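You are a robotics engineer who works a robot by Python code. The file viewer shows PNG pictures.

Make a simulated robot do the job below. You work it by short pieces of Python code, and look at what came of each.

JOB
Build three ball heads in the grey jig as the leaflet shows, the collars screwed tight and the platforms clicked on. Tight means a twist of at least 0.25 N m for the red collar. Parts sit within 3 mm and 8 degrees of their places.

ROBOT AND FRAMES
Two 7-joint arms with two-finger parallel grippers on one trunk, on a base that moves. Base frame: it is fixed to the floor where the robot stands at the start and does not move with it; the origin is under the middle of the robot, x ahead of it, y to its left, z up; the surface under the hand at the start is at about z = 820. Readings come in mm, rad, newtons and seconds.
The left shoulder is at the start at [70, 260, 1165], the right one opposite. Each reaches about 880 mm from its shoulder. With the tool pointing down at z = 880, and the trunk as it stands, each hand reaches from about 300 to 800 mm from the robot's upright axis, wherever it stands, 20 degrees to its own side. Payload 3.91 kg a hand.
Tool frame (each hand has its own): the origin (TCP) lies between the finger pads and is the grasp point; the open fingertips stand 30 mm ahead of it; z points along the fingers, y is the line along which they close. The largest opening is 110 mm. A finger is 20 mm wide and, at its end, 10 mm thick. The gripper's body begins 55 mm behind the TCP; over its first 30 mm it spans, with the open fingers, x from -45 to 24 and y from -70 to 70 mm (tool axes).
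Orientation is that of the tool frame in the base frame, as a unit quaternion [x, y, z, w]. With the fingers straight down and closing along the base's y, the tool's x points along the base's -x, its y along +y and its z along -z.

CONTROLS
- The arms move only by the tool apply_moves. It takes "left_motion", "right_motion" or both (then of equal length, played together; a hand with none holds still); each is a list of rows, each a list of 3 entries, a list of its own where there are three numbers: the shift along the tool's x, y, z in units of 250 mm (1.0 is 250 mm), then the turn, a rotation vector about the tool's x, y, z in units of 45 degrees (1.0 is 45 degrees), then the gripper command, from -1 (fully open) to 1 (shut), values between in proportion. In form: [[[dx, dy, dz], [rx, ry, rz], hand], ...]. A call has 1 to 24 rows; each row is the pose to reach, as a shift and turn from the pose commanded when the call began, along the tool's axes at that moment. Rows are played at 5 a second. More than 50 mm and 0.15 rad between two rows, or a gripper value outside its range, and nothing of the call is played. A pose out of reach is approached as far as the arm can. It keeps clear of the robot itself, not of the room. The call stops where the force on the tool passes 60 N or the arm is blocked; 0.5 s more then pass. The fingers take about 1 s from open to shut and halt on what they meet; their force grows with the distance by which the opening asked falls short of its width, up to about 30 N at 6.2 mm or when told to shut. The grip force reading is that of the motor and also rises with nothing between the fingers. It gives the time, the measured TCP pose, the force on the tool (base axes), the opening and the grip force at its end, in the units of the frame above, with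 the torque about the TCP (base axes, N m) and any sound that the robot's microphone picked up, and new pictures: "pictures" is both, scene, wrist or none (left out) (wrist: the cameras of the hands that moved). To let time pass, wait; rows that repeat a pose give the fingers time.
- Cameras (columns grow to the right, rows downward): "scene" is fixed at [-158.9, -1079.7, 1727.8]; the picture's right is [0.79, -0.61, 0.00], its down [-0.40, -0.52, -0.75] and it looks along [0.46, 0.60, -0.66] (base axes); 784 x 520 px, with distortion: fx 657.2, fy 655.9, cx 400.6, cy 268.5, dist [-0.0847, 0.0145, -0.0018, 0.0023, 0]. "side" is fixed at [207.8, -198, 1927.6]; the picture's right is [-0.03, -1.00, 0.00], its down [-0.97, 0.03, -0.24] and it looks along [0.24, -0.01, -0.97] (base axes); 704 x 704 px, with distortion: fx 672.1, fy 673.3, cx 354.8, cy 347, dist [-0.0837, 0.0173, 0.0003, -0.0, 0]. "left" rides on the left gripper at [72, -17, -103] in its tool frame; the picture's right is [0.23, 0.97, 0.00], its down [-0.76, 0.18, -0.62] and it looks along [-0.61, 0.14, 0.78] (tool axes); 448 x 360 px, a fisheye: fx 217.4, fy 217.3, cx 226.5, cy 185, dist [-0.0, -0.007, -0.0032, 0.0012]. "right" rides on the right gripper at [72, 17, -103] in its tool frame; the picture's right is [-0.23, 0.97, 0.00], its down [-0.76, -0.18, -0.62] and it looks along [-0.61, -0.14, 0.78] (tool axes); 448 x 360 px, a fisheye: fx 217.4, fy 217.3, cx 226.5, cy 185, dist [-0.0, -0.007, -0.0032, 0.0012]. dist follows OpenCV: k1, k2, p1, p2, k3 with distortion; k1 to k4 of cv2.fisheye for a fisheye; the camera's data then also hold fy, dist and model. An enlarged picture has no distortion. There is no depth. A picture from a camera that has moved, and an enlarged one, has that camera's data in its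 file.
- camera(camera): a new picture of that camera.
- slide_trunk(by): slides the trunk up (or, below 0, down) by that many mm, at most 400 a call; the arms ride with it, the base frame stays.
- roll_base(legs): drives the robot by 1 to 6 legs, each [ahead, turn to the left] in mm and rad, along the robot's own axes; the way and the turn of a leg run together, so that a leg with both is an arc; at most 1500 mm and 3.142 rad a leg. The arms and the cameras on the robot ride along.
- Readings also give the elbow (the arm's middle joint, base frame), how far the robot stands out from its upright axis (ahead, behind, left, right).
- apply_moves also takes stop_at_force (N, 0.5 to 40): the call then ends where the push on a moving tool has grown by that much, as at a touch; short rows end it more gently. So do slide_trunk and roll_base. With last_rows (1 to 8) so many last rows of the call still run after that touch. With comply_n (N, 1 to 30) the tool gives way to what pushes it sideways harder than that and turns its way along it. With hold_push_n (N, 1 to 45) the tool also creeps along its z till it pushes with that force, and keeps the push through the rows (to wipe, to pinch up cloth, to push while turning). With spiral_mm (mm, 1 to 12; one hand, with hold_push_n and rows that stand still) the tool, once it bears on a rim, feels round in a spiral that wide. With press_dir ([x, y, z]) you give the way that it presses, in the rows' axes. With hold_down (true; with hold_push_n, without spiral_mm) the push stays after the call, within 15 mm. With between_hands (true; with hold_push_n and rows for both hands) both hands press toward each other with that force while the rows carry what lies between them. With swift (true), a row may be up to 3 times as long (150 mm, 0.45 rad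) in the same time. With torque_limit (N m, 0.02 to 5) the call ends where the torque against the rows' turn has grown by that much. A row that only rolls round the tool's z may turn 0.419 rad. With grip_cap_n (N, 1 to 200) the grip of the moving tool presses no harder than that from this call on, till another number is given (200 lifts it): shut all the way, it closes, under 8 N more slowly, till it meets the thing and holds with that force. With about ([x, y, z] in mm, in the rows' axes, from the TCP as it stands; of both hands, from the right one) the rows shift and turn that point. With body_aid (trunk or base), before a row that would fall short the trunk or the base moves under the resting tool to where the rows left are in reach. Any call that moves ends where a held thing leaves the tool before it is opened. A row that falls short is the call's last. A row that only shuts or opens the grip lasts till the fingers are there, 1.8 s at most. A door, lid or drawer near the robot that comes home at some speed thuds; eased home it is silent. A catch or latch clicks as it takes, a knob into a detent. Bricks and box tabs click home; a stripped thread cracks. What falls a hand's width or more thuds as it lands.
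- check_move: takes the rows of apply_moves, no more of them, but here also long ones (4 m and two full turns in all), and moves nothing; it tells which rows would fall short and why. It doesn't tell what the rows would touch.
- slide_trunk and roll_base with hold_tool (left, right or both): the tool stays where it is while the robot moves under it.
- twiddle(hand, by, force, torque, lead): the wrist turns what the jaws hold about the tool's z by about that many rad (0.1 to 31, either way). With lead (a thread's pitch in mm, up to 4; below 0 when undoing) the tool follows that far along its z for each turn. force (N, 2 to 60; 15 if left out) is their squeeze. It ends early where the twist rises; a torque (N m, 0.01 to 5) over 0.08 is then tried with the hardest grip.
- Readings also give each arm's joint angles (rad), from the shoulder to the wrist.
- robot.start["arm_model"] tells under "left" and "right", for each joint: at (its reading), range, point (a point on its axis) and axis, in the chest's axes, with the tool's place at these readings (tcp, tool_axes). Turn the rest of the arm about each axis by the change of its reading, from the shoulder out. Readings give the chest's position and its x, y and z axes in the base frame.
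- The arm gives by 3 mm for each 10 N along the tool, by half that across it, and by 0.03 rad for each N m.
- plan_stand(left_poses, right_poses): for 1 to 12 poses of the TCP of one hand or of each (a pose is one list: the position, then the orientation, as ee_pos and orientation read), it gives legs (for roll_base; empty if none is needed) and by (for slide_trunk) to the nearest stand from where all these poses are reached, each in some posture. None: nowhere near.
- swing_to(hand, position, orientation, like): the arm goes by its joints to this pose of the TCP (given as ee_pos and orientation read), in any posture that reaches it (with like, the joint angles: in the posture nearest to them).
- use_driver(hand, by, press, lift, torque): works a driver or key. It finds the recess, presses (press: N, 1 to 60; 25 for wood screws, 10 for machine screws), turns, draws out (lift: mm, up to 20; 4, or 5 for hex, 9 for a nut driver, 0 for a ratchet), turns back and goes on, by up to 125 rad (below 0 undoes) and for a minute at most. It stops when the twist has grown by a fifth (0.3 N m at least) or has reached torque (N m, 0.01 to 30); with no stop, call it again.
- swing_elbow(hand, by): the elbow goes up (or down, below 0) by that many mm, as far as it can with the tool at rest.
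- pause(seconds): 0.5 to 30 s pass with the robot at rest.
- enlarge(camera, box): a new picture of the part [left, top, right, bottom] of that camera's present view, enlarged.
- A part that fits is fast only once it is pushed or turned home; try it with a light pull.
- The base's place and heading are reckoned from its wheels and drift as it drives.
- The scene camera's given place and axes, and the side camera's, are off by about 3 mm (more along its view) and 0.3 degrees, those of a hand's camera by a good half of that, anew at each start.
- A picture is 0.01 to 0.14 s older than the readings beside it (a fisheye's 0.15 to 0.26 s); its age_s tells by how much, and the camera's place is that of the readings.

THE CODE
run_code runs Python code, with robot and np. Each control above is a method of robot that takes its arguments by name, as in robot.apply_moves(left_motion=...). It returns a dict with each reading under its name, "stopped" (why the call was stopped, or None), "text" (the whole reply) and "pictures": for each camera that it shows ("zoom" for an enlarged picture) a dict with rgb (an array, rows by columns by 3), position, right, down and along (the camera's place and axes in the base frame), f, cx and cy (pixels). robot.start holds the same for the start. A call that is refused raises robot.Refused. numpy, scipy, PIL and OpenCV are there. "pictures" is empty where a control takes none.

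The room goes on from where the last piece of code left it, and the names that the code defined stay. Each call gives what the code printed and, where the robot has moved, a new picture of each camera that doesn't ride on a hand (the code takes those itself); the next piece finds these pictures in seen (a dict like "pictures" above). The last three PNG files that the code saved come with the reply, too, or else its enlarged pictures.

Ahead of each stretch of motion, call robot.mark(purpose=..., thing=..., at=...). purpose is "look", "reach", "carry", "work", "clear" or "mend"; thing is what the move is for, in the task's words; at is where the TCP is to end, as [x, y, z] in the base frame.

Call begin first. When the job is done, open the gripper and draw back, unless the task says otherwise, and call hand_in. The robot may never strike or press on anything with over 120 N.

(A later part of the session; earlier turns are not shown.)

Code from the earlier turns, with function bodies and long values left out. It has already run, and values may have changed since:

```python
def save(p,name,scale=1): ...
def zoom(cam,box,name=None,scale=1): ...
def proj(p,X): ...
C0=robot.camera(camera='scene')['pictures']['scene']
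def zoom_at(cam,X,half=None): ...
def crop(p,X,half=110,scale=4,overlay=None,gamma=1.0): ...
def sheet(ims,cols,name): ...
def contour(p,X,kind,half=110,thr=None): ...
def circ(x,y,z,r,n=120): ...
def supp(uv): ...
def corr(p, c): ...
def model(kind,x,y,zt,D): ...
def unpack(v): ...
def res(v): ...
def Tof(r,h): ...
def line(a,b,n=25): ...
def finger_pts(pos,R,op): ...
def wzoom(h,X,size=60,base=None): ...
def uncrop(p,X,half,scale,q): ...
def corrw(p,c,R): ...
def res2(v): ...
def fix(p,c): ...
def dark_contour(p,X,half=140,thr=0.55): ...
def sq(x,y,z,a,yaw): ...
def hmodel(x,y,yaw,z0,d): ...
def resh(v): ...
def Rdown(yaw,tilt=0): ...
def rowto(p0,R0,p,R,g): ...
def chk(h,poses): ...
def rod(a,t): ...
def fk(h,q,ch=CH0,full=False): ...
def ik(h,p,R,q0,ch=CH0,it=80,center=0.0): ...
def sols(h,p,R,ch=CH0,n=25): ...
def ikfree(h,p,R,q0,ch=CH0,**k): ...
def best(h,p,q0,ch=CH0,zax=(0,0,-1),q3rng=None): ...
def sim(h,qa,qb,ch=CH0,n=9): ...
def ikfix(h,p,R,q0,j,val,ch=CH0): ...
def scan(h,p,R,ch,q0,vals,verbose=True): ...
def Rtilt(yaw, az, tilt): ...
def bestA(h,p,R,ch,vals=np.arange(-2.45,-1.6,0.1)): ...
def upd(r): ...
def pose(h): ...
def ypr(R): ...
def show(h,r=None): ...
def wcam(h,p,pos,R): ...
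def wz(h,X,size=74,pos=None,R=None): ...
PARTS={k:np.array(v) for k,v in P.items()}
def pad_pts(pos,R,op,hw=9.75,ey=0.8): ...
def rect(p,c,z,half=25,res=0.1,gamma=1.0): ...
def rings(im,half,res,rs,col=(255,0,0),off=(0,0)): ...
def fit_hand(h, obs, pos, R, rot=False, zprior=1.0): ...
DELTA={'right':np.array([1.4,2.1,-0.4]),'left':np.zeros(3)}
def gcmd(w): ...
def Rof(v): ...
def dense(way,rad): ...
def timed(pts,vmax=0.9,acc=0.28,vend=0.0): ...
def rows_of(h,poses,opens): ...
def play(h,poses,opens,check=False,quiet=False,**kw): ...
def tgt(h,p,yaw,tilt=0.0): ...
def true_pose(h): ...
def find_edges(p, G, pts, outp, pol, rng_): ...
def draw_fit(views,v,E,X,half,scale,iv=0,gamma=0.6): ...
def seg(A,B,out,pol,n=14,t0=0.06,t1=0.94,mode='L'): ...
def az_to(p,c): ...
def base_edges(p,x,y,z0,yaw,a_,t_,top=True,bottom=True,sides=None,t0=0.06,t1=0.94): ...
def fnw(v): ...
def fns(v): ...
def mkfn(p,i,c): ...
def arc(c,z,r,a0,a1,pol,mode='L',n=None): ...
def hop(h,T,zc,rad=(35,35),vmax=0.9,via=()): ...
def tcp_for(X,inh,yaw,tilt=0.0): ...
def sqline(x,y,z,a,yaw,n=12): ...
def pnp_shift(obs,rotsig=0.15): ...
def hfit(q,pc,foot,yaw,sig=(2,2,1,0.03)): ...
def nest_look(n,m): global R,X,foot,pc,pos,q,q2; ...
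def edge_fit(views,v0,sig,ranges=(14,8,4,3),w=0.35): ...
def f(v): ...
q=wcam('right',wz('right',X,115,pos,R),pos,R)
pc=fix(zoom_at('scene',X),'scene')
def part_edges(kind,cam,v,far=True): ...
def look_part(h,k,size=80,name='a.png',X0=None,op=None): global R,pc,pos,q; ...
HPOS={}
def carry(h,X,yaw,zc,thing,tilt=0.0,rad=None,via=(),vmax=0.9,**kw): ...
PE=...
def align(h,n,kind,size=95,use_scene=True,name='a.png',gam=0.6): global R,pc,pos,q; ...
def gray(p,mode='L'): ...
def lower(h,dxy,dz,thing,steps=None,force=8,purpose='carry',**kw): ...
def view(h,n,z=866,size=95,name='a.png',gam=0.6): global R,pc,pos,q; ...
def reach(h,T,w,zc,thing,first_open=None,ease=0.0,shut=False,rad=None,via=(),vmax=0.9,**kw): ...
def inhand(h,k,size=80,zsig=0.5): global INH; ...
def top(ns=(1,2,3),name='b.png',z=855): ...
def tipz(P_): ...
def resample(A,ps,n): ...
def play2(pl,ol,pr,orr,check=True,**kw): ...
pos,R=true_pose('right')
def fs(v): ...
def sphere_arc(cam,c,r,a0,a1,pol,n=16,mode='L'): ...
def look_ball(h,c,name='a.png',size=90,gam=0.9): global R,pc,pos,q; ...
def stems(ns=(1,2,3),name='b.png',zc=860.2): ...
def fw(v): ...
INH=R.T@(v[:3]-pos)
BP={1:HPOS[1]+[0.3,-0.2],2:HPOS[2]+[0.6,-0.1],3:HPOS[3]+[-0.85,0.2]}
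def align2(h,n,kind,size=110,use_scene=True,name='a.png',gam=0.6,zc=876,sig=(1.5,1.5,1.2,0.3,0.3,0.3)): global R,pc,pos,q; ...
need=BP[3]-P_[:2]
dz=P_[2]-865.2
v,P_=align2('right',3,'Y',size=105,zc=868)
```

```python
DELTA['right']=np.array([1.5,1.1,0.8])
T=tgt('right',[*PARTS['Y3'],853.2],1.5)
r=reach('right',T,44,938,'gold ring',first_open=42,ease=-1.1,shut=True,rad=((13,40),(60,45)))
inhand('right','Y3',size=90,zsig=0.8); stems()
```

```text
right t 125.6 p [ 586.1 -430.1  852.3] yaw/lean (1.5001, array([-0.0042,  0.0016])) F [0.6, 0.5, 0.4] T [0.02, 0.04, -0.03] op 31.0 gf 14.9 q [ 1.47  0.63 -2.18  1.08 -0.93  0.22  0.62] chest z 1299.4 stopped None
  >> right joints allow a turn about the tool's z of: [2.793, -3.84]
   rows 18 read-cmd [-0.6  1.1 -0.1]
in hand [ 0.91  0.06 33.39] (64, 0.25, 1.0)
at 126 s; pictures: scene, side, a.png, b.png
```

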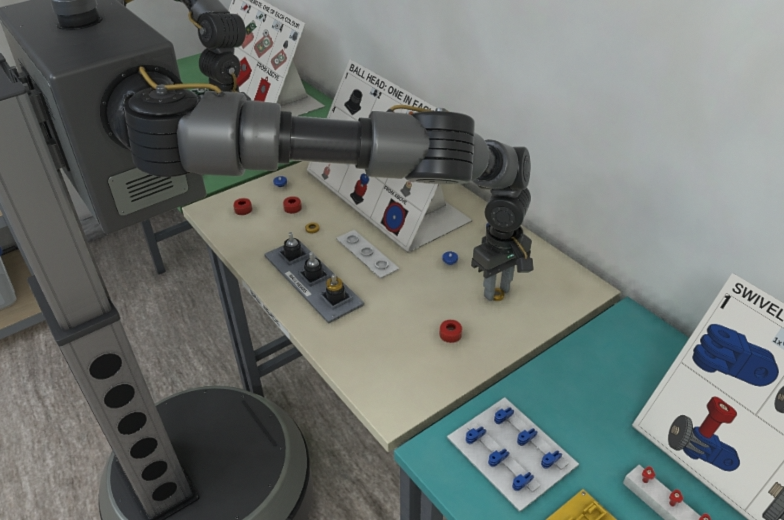

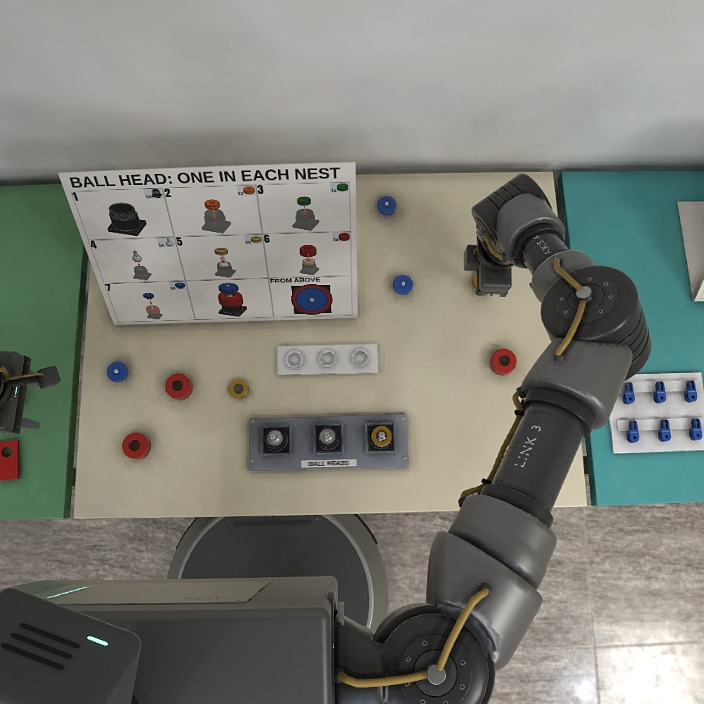

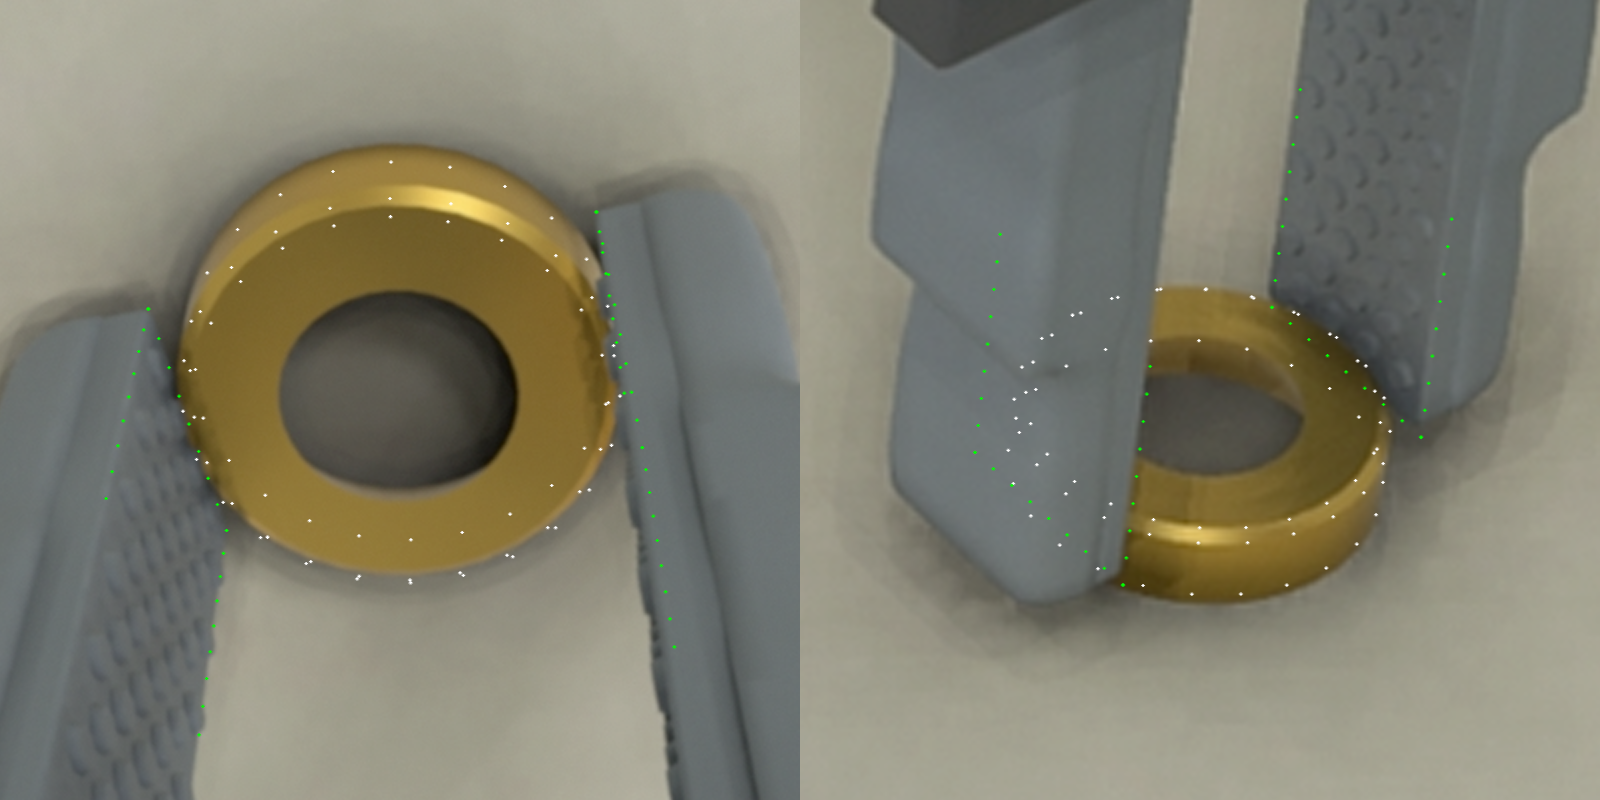

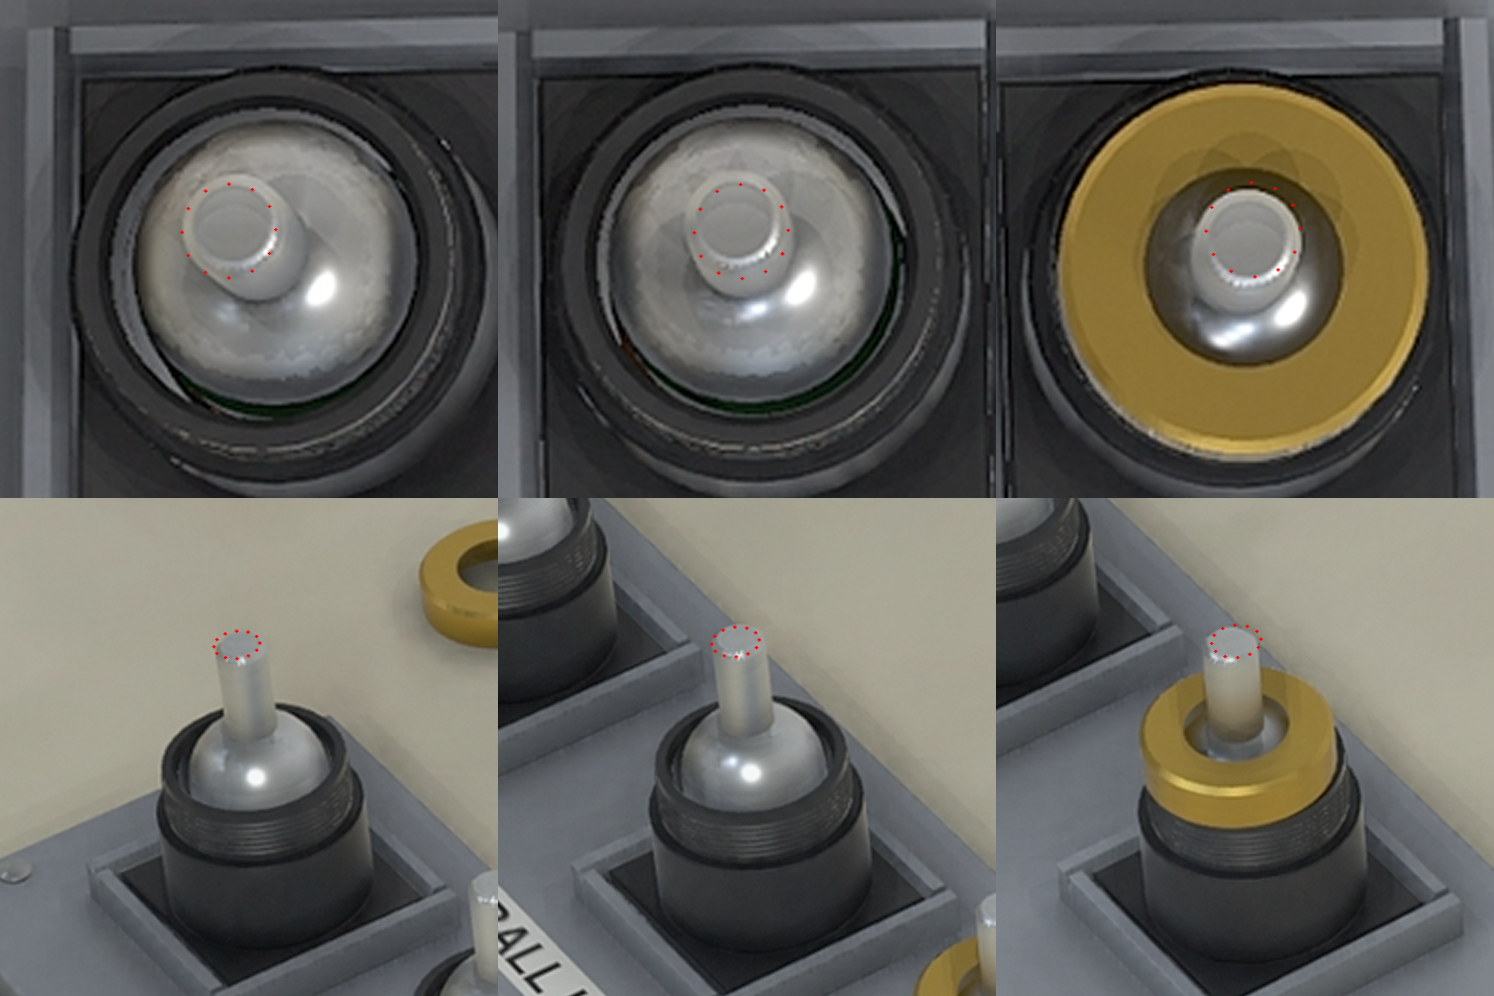

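```python
def place_ring(n,yaw=1.55):
    r=carry('right',[*BP[n],896],yaw,942,'gold ring',rad=((55,50),(45,8)),vmax=0.85)
    v,P_=align2('right',n,'Y',name='c.png'); need=BP[n]+0.3*(HPOS[n]-BP[n])-P_[:2]; print('need',need.round(2))
    if np.linalg.norm(need)<3:
        dz=P_[2]-864.3
        r=lower('right',need*0.7,dz,'gold ring',steps=[4.5,9.5,14.5,19.5,24.5,dz-1.8,dz],force=9)
        v,P_=align2('right',n,'Y',size=105,zc=868); print(BP[n]-P_[:2])
place_ring(2)
```

```text
right t 129.0 p [ 322.5 -160.9  930.3] yaw/lean (1.551, array([-0.0043, -0.0014])) F [-0.8, 0.2, -1.5] T [-0.01, 0.0, -0.01] op 30.9 gf 14.6 q [ 1.53  0.31 -2.04  2.37 -1.25 -0.36  2.03] chest z 1300.3 stopped None
  >> right joints allow a turn about the tool's z of: [0.873, -5.061]
   rows 15 read-cmd [ 1.6 -1.2  1.7]
hand off [-0.5  -0.15  0.01] in-hand [-0.01 -0.06 -0.  ] (139, 0.35, 0.93) part [ 321.83 -159.72  896.01] to housing axis [-0.1   0.31]
need [0.32 0.24]
right t 130.8 p [ 320.8 -159.8  898.4] yaw/lean (1.551, array([-0.0043, -0.0014])) F [1.0, 0.1, -0.2] T [0.02, 0.0, 0.03] op 30.9 gf 14.7 q [ 1.46  0.31 -2.07  2.3  -1.22 -0.43  1.96] chest z 1299.5 stopped None
  >> right joints allow a turn about the tool's z of: [1.047, -4.887]
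   rows 7 read-cmd [-0.3 -0.3  1.5]
hand off [-0.05  0.65 -0.32] in-hand [-0.01 -0.01  0.  ] (136, 0.61, 0.86) part [ 322.5  -158.71  863.98] to housing axis [-0.77 -0.7 ]
[-0.16525988 -0.80341755]
at 131 s; pictures: scene, side, c.png, a.png
```

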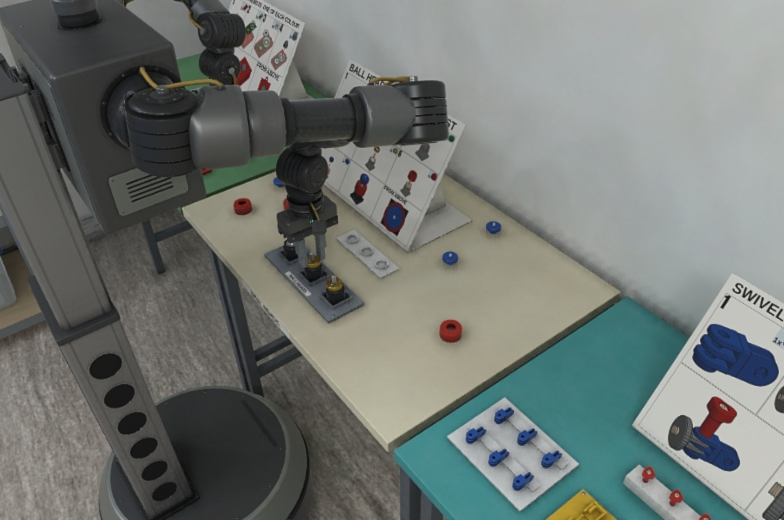

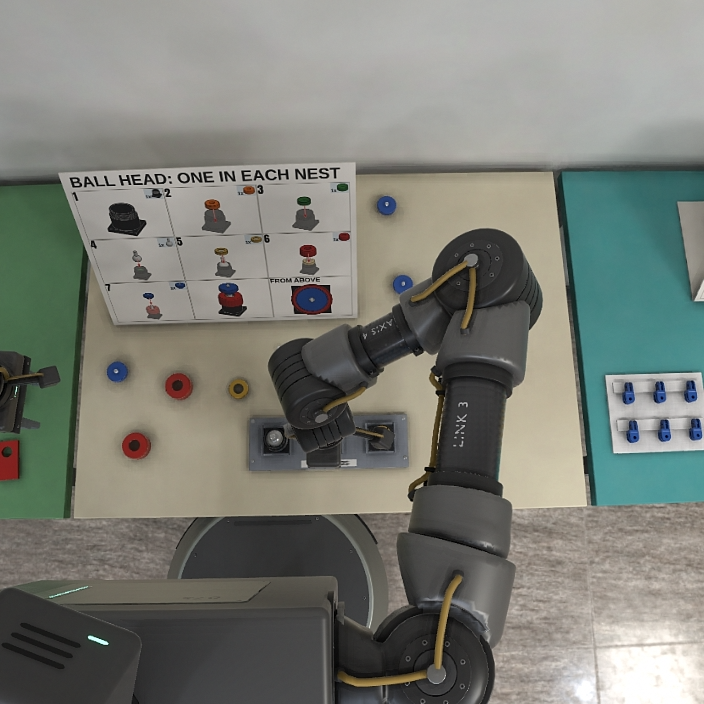

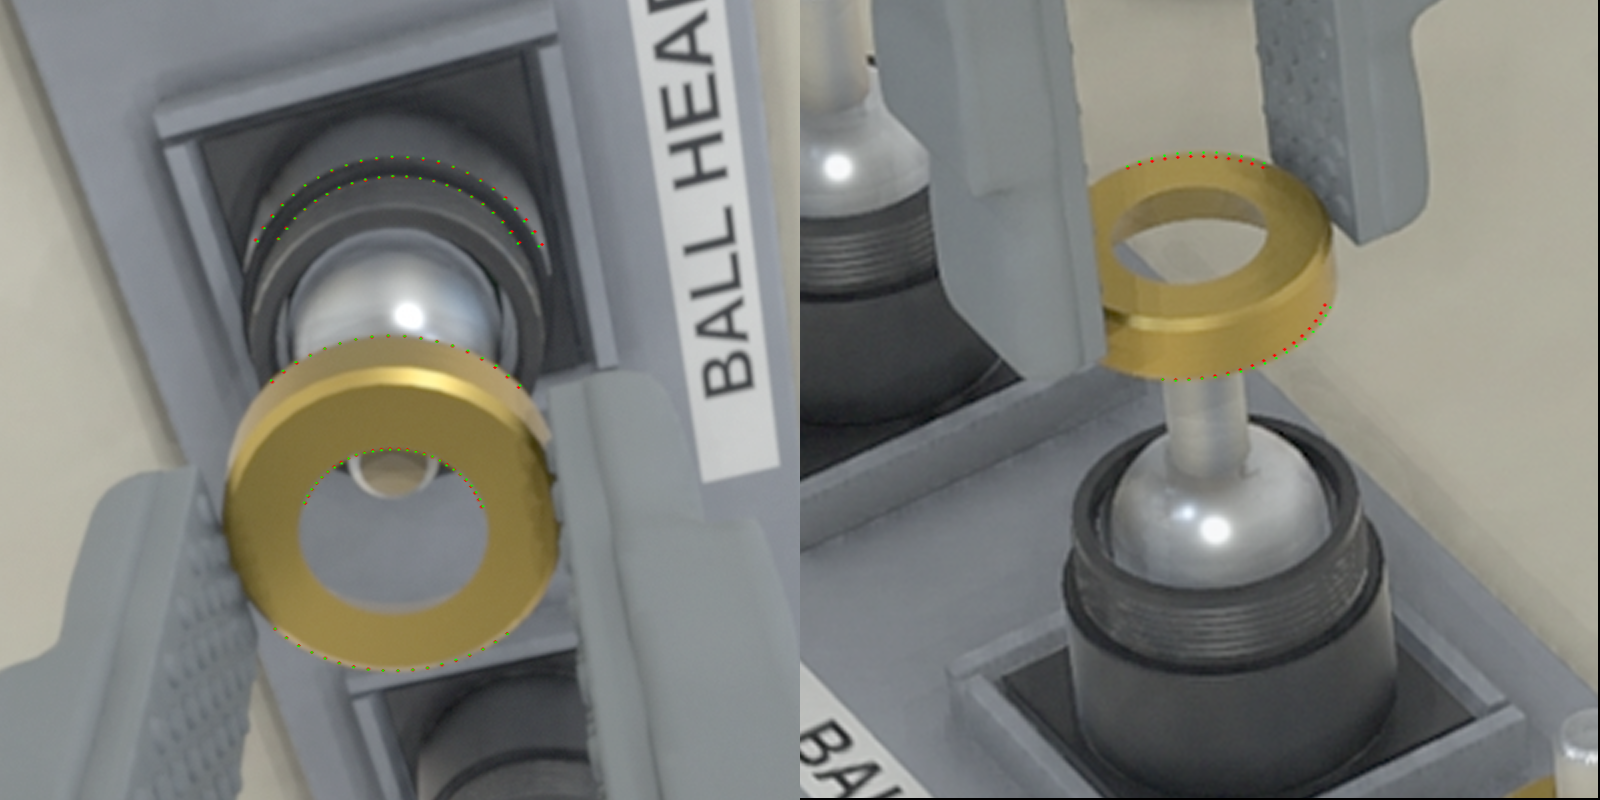

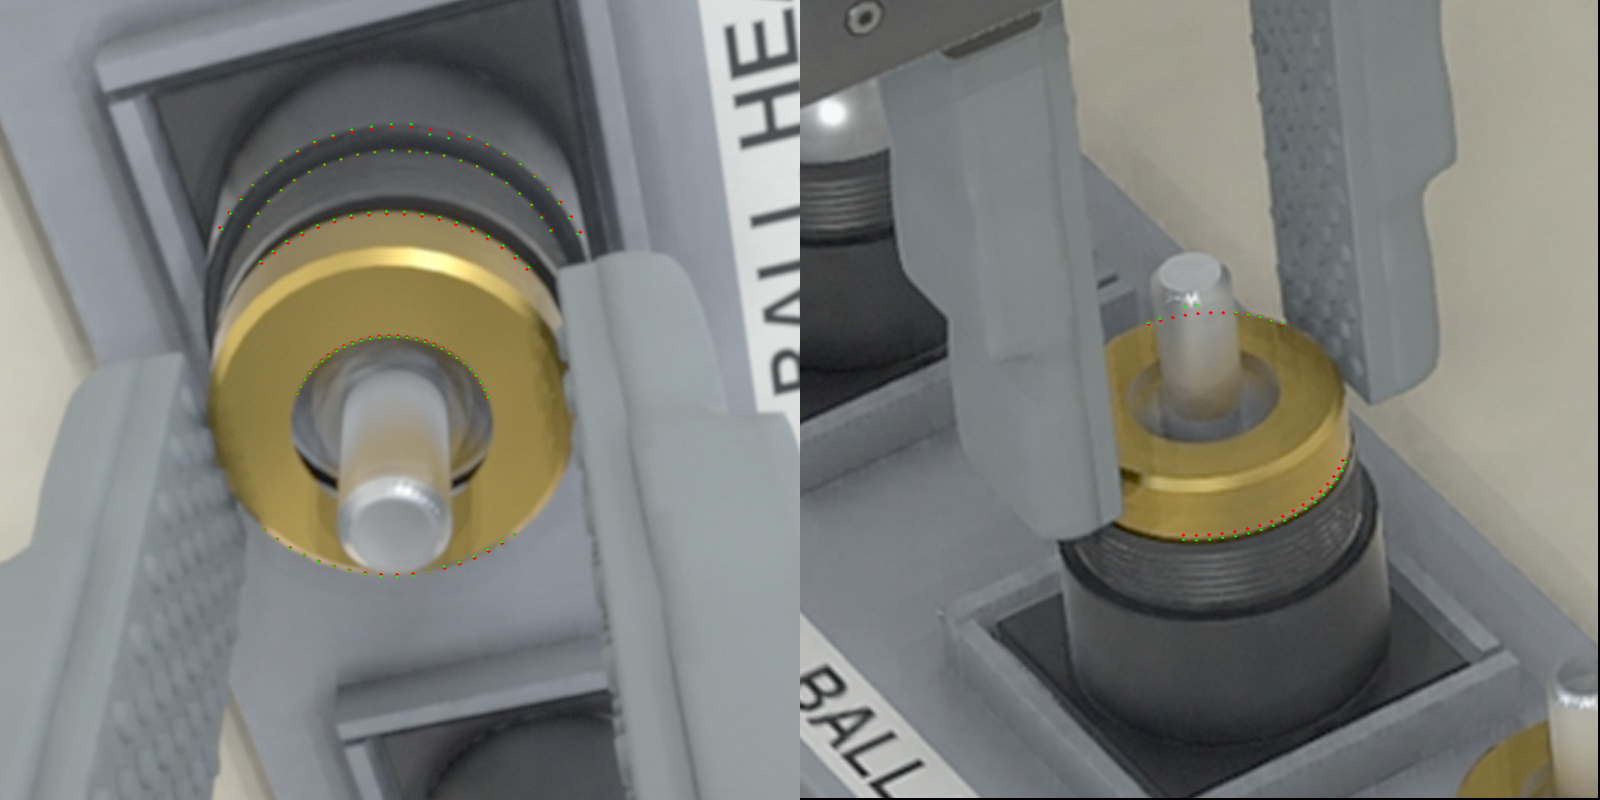

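```python
T=tgt('right',[*PARTS['Y1'],853.4],1.6)
r=reach('right',T,44,938,'gold ring',first_open=42,shut=True,rad=((13,40),(50,45)))
inhand('right','Y1',size=90,zsig=0.8); stems()
```

```text
right t 135.4 p [409.8 -11.7 854.6] yaw/lean (1.6019, array([-0.0028, -0.0029])) F [-0.5, 0.2, 0.3] T [0.0, 0.02, -0.01] op 31.2 gf 14.4 q [ 1.41 -0.04 -2.04  1.66 -1.13 -0.2   1.66] chest z 1297.1 stopped None
  >> right joints allow a turn about the tool's z of: [1.396, -4.887]
   rows 14 read-cmd [1.8 0.  2. ]
in hand [ 0.81  0.07 33.78] (64, 0.15, 1.0)
at 135 s; pictures: scene, side, a.png, b.png
```

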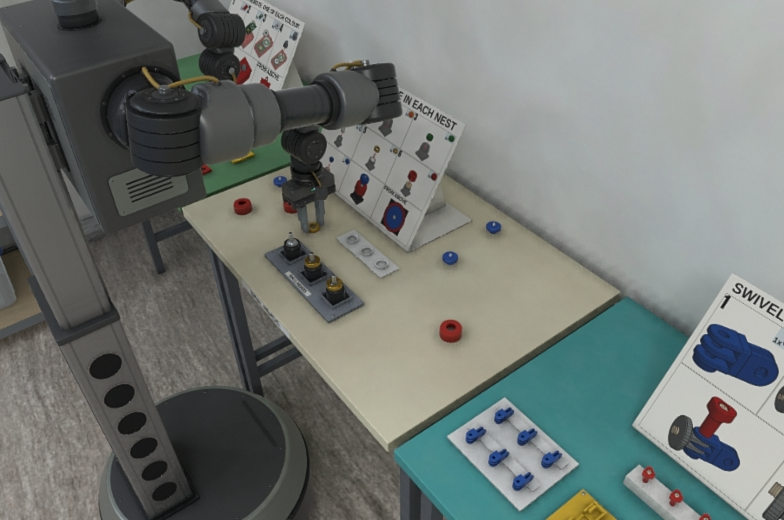

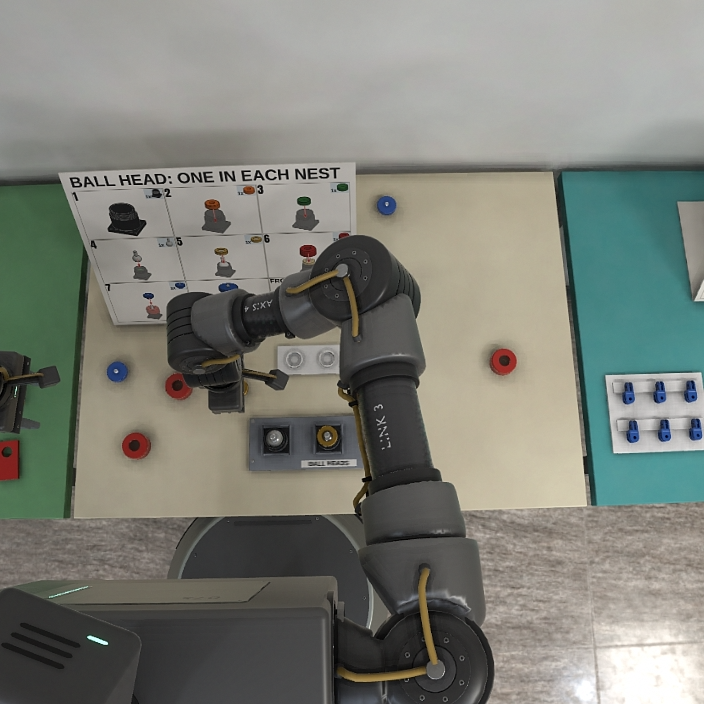

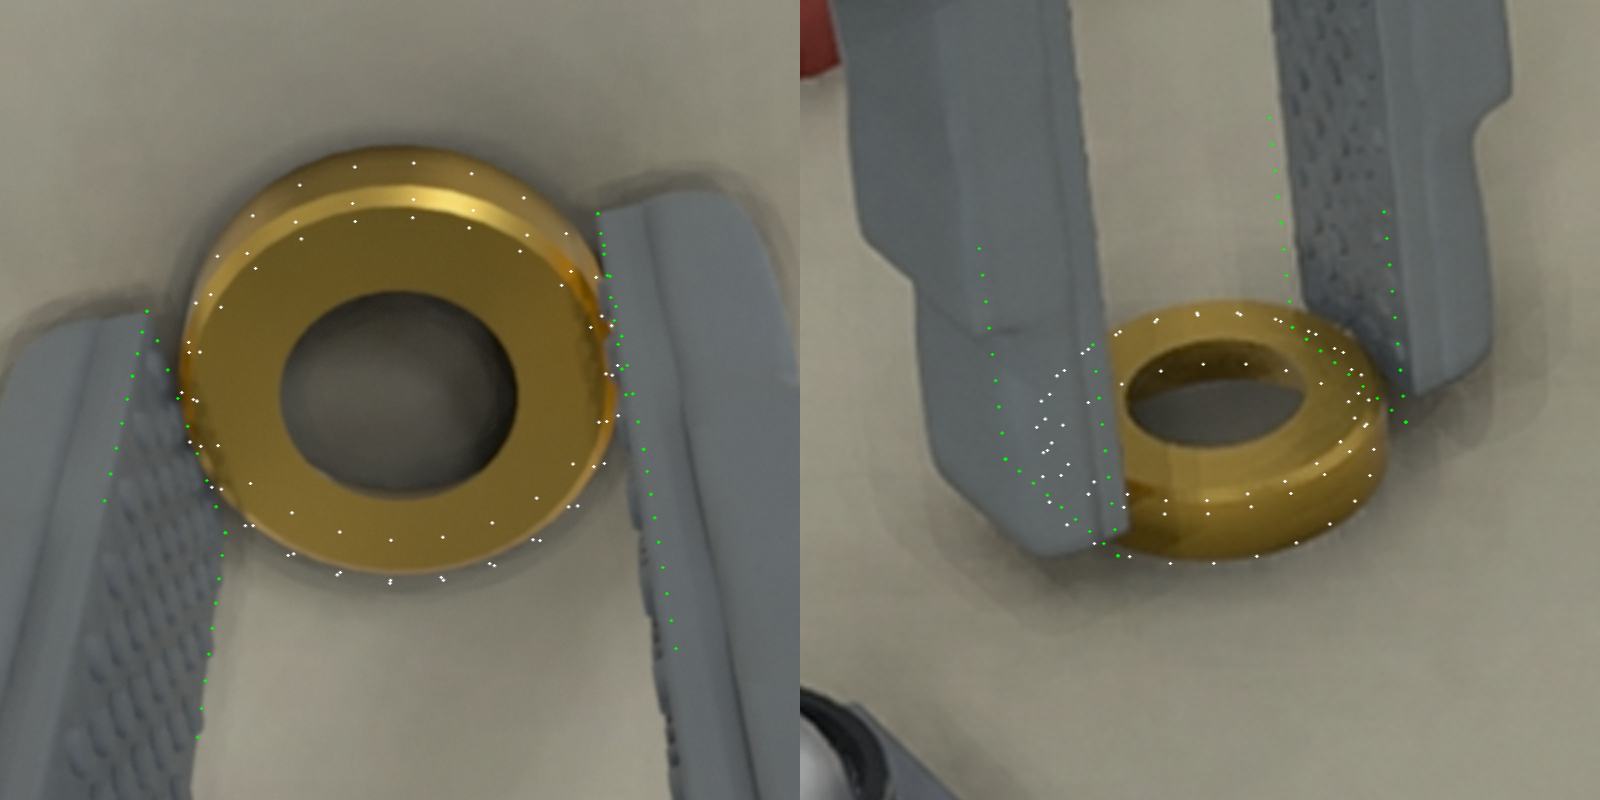

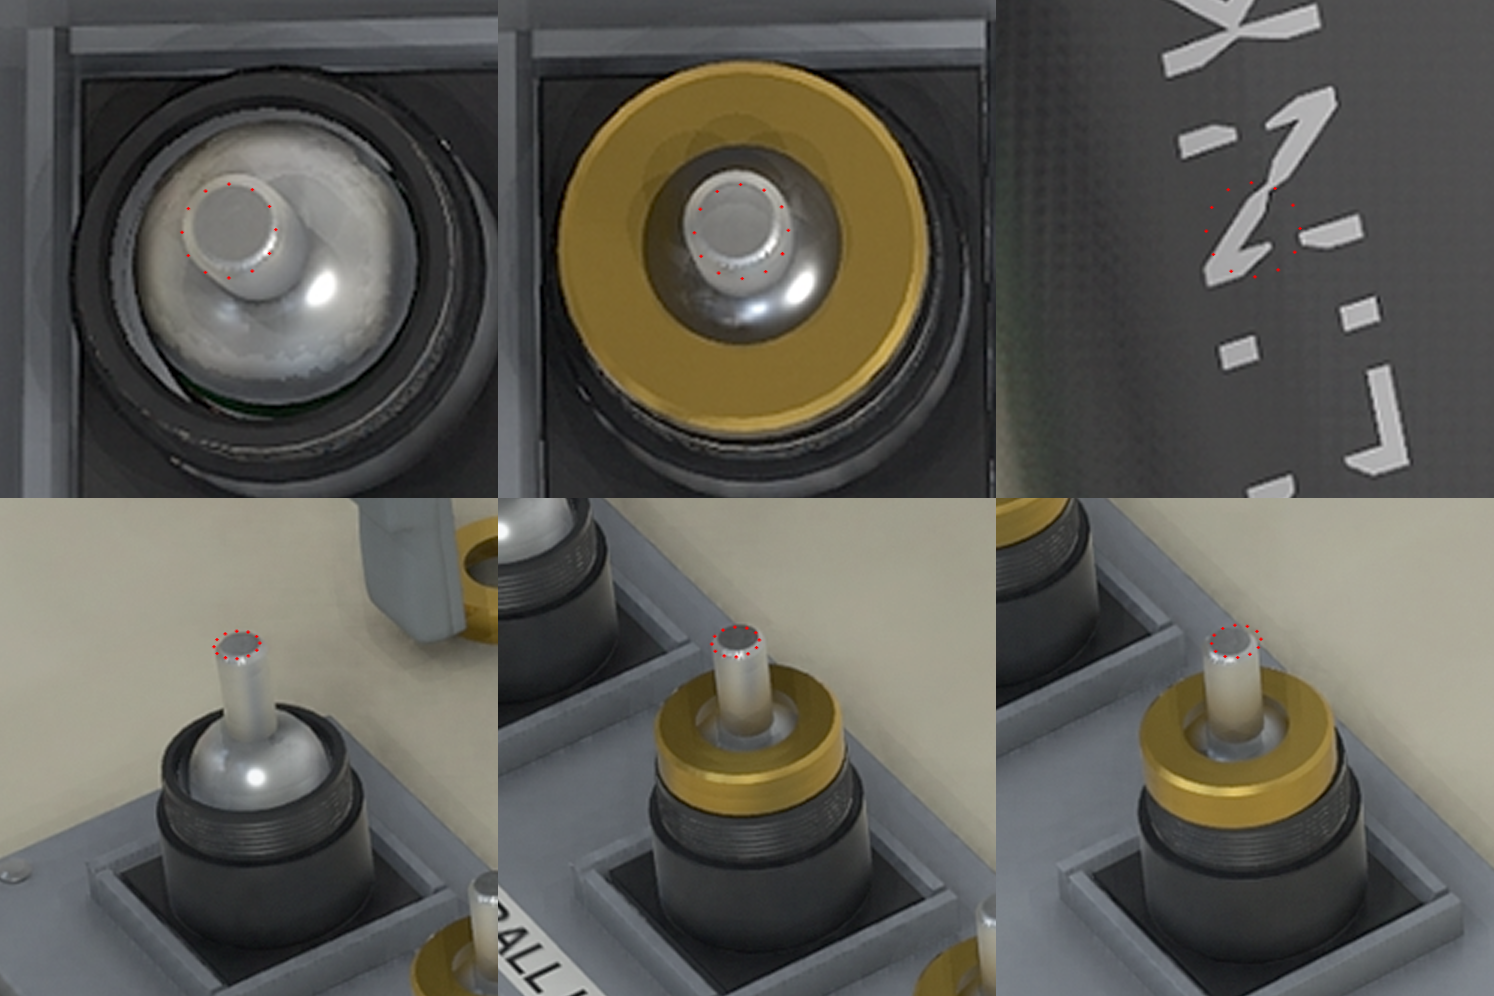

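```python
INH[2]+=0.4
place_ring(1,1.6)
```

```text
right t 137.7 p [319.9 -75.  930.9] yaw/lean (1.5991, array([-0.    ,  0.0028])) F [-0.2, -0.8, 0.5] T [-0.01, -0.02, -0.01] op 31.2 gf 14.4 q [ 1.57  0.04 -2.04  2.23 -1.2  -0.28  2.1 ] chest z 1302.4 stopped None
  >> right joints allow a turn about the tool's z of: [0.873, -5.061]
   rows 9 read-cmd [-0.7  0.1  1.5]
hand off [-0.64 -0.35 -0.13] in-hand [0.01 0.07 0.06] (139, 0.28, 0.97) part [321.43 -75.12 895.92] to housing axis [0.33 0.48]
need [0.54 0.34]
right t 139.5 p [320.6 -74.5 899.2] yaw/lean (1.6019, array([-0.    ,  0.0028])) F [0.3, 0.1, 0.8] T [0.0, -0.03, 0.03] op 31.2 gf 14.8 q [ 1.49  0.04 -2.08  2.16 -1.18 -0.34  2.04] chest z 1302.4 stopped None
  >> right joints allow a turn about the tool's z of: [0.873, -5.061]
   rows 7 read-cmd [-0.4  0.4  1.4]
hand off [-0.69  0.84 -0.09] in-hand [0.   0.14 0.12] (135, 0.49, 0.9) part [321.74 -73.63 864.4 ] to housing axis [ 0.02 -1.01]
[ 0.31589843 -1.21436467]
at 140 s; pictures: scene, side, c.png, a.png
```

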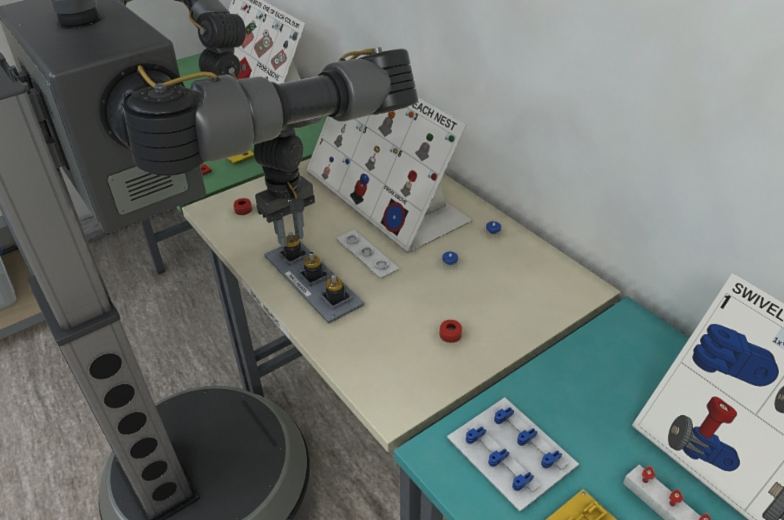

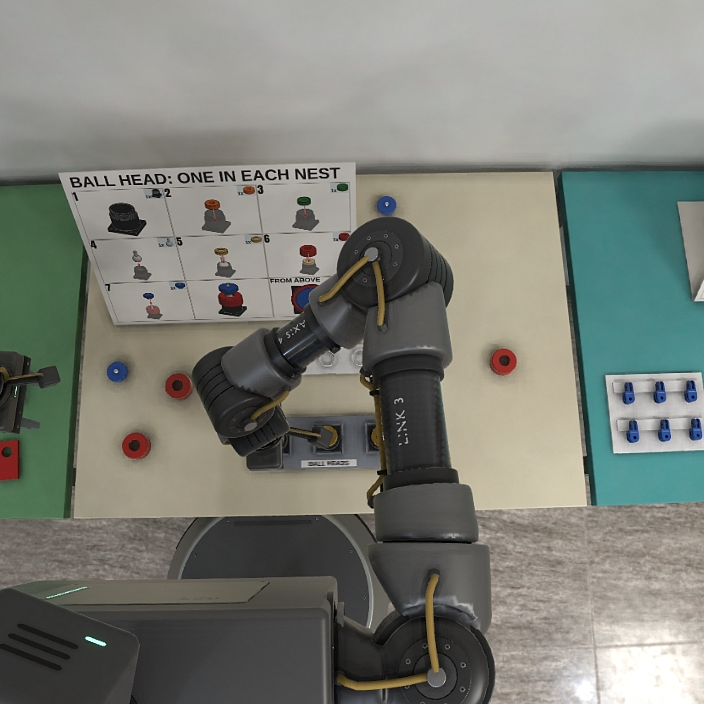

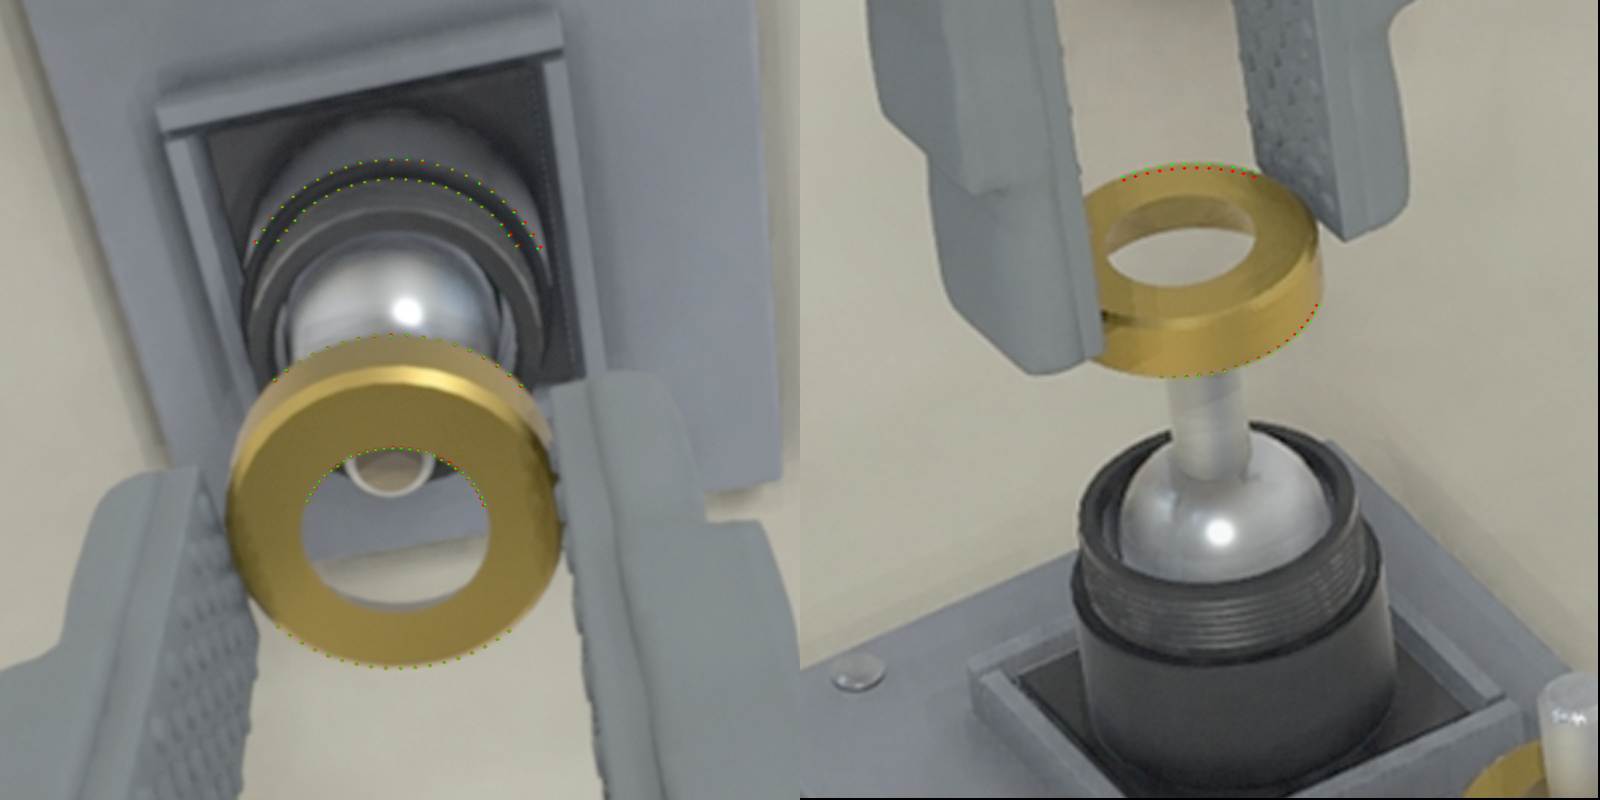

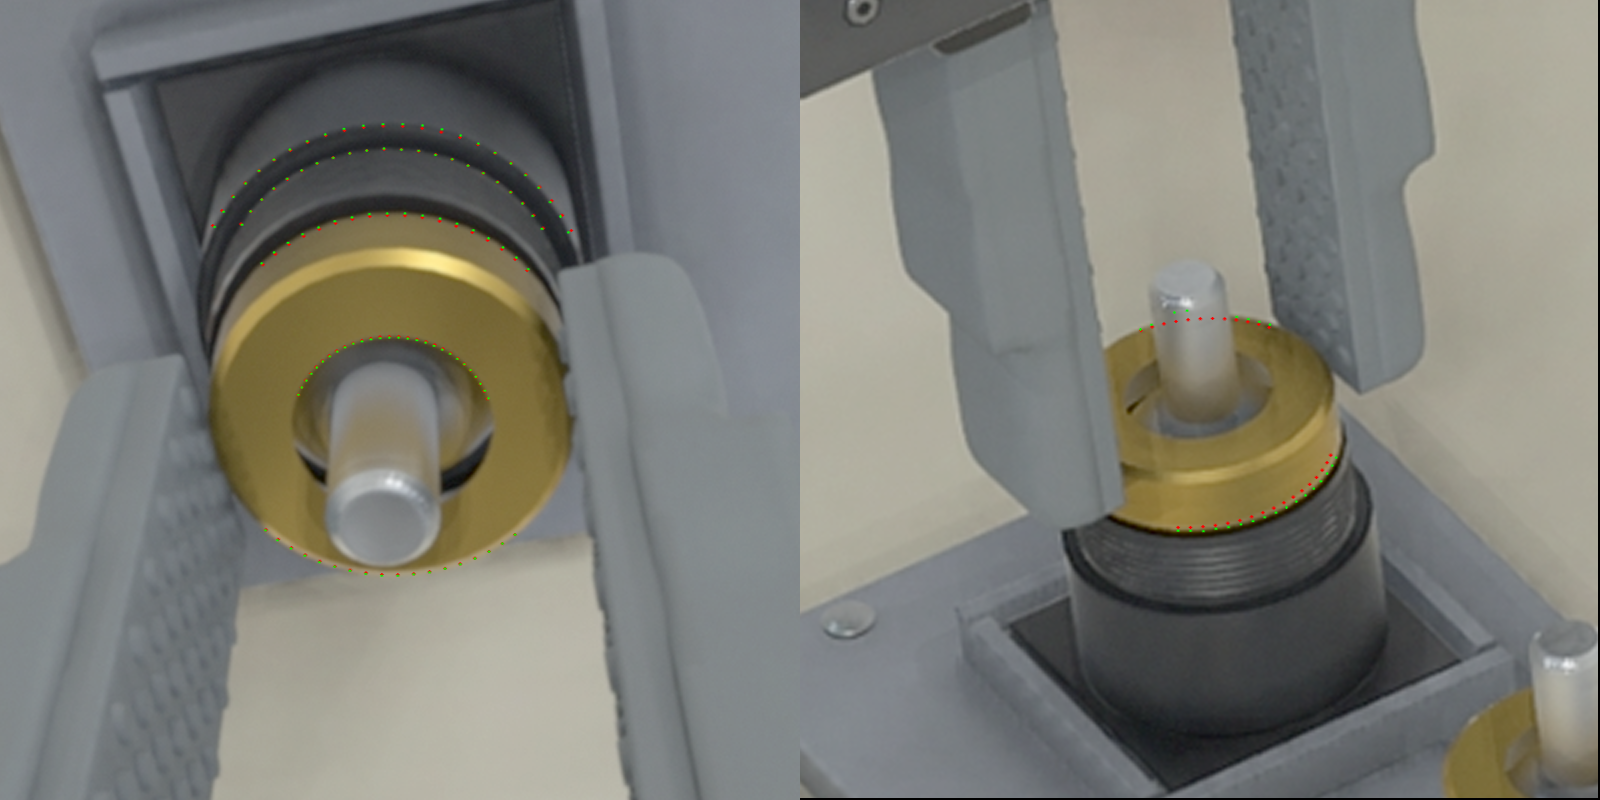

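```python
pc0=robot.camera(camera='scene')['pictures']['scene']; save(pc0,'a.png')
ims=[]
for c,hf,sc in (('side',125,2),('scene',125,2)):
    for k in ('R1','R2','R3'):
        X=np.r_[PARTS[k],830]; p=fix(zoom_at(c,X),c)
        ims.append(crop(p,X,hf,sc,gamma=0.75)[0])
sheet(ims,3,'b.png')
print(proj(C0,[[530,-211,820],[689,-211,1083],[530,100,820],[689,100,1083]]))
```

```text
[[407.3533251  249.17307012]
 [469.73556021 119.23710195]
 [329.61923336 186.07861749]
 [379.51875546  68.57213582]]
at 140 s; pictures: a.png, b.png
```

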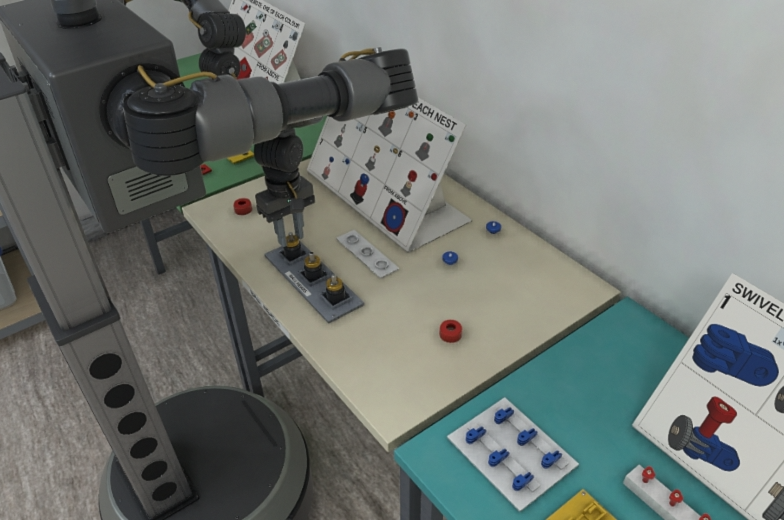

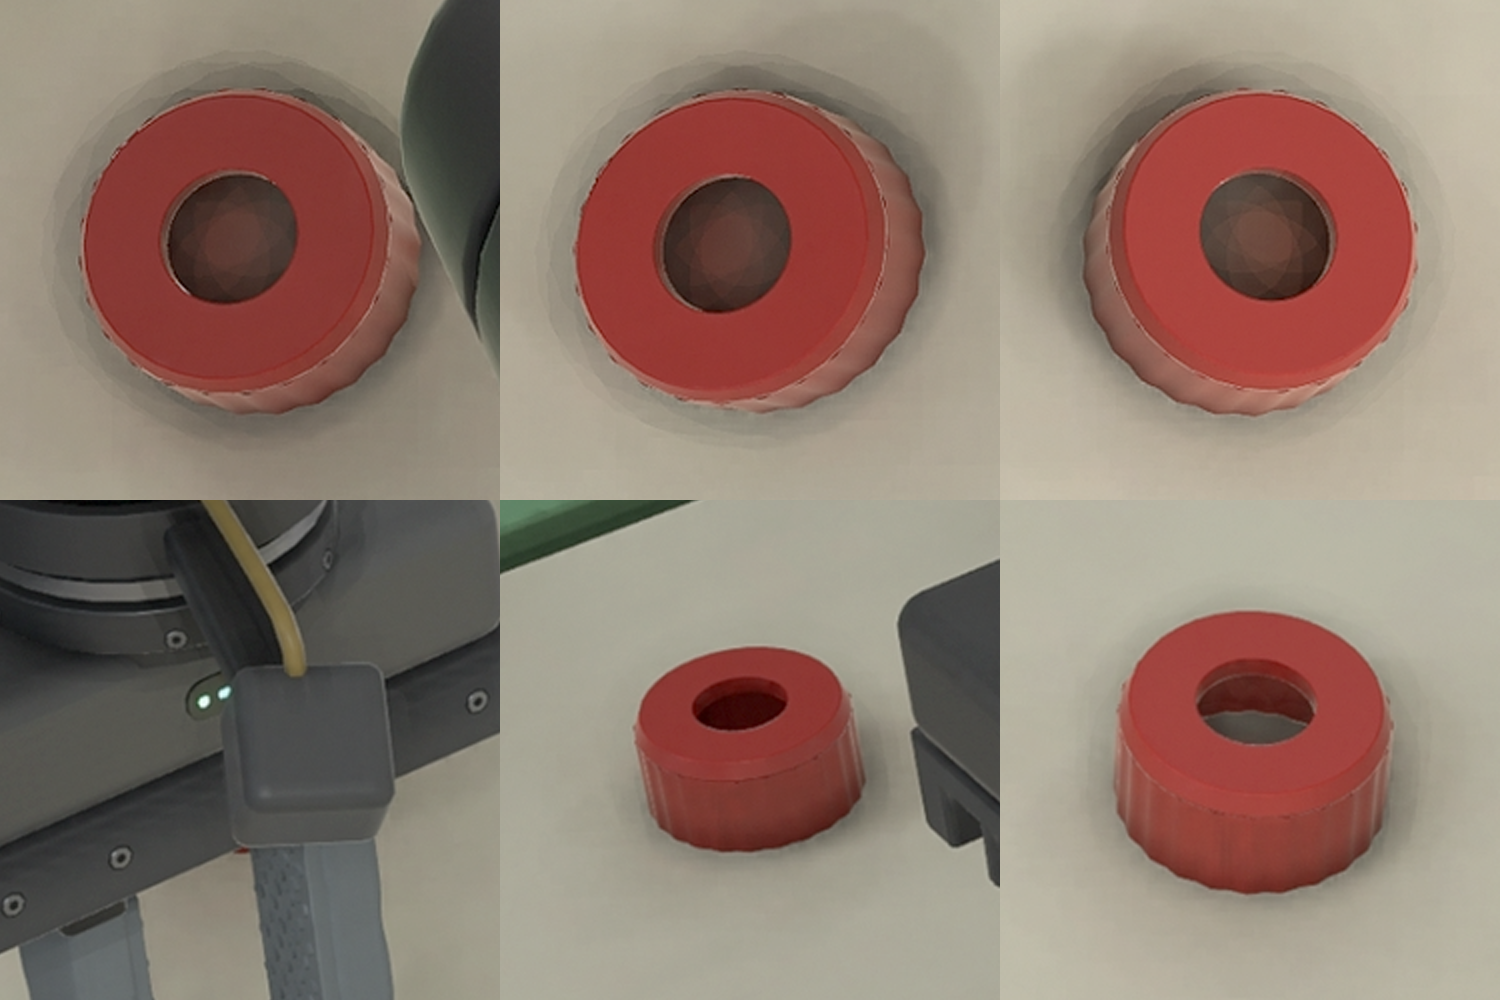

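```python
p=zoom('scene',[310,130,445,240]); save(p,'a.png')
p=zoom('scene',[335,165,425,240]); save(p,'b.png')
view('right',1,name='c.png')
```

```text
at 140 s; pictures: a.png, b.png, c.png
```

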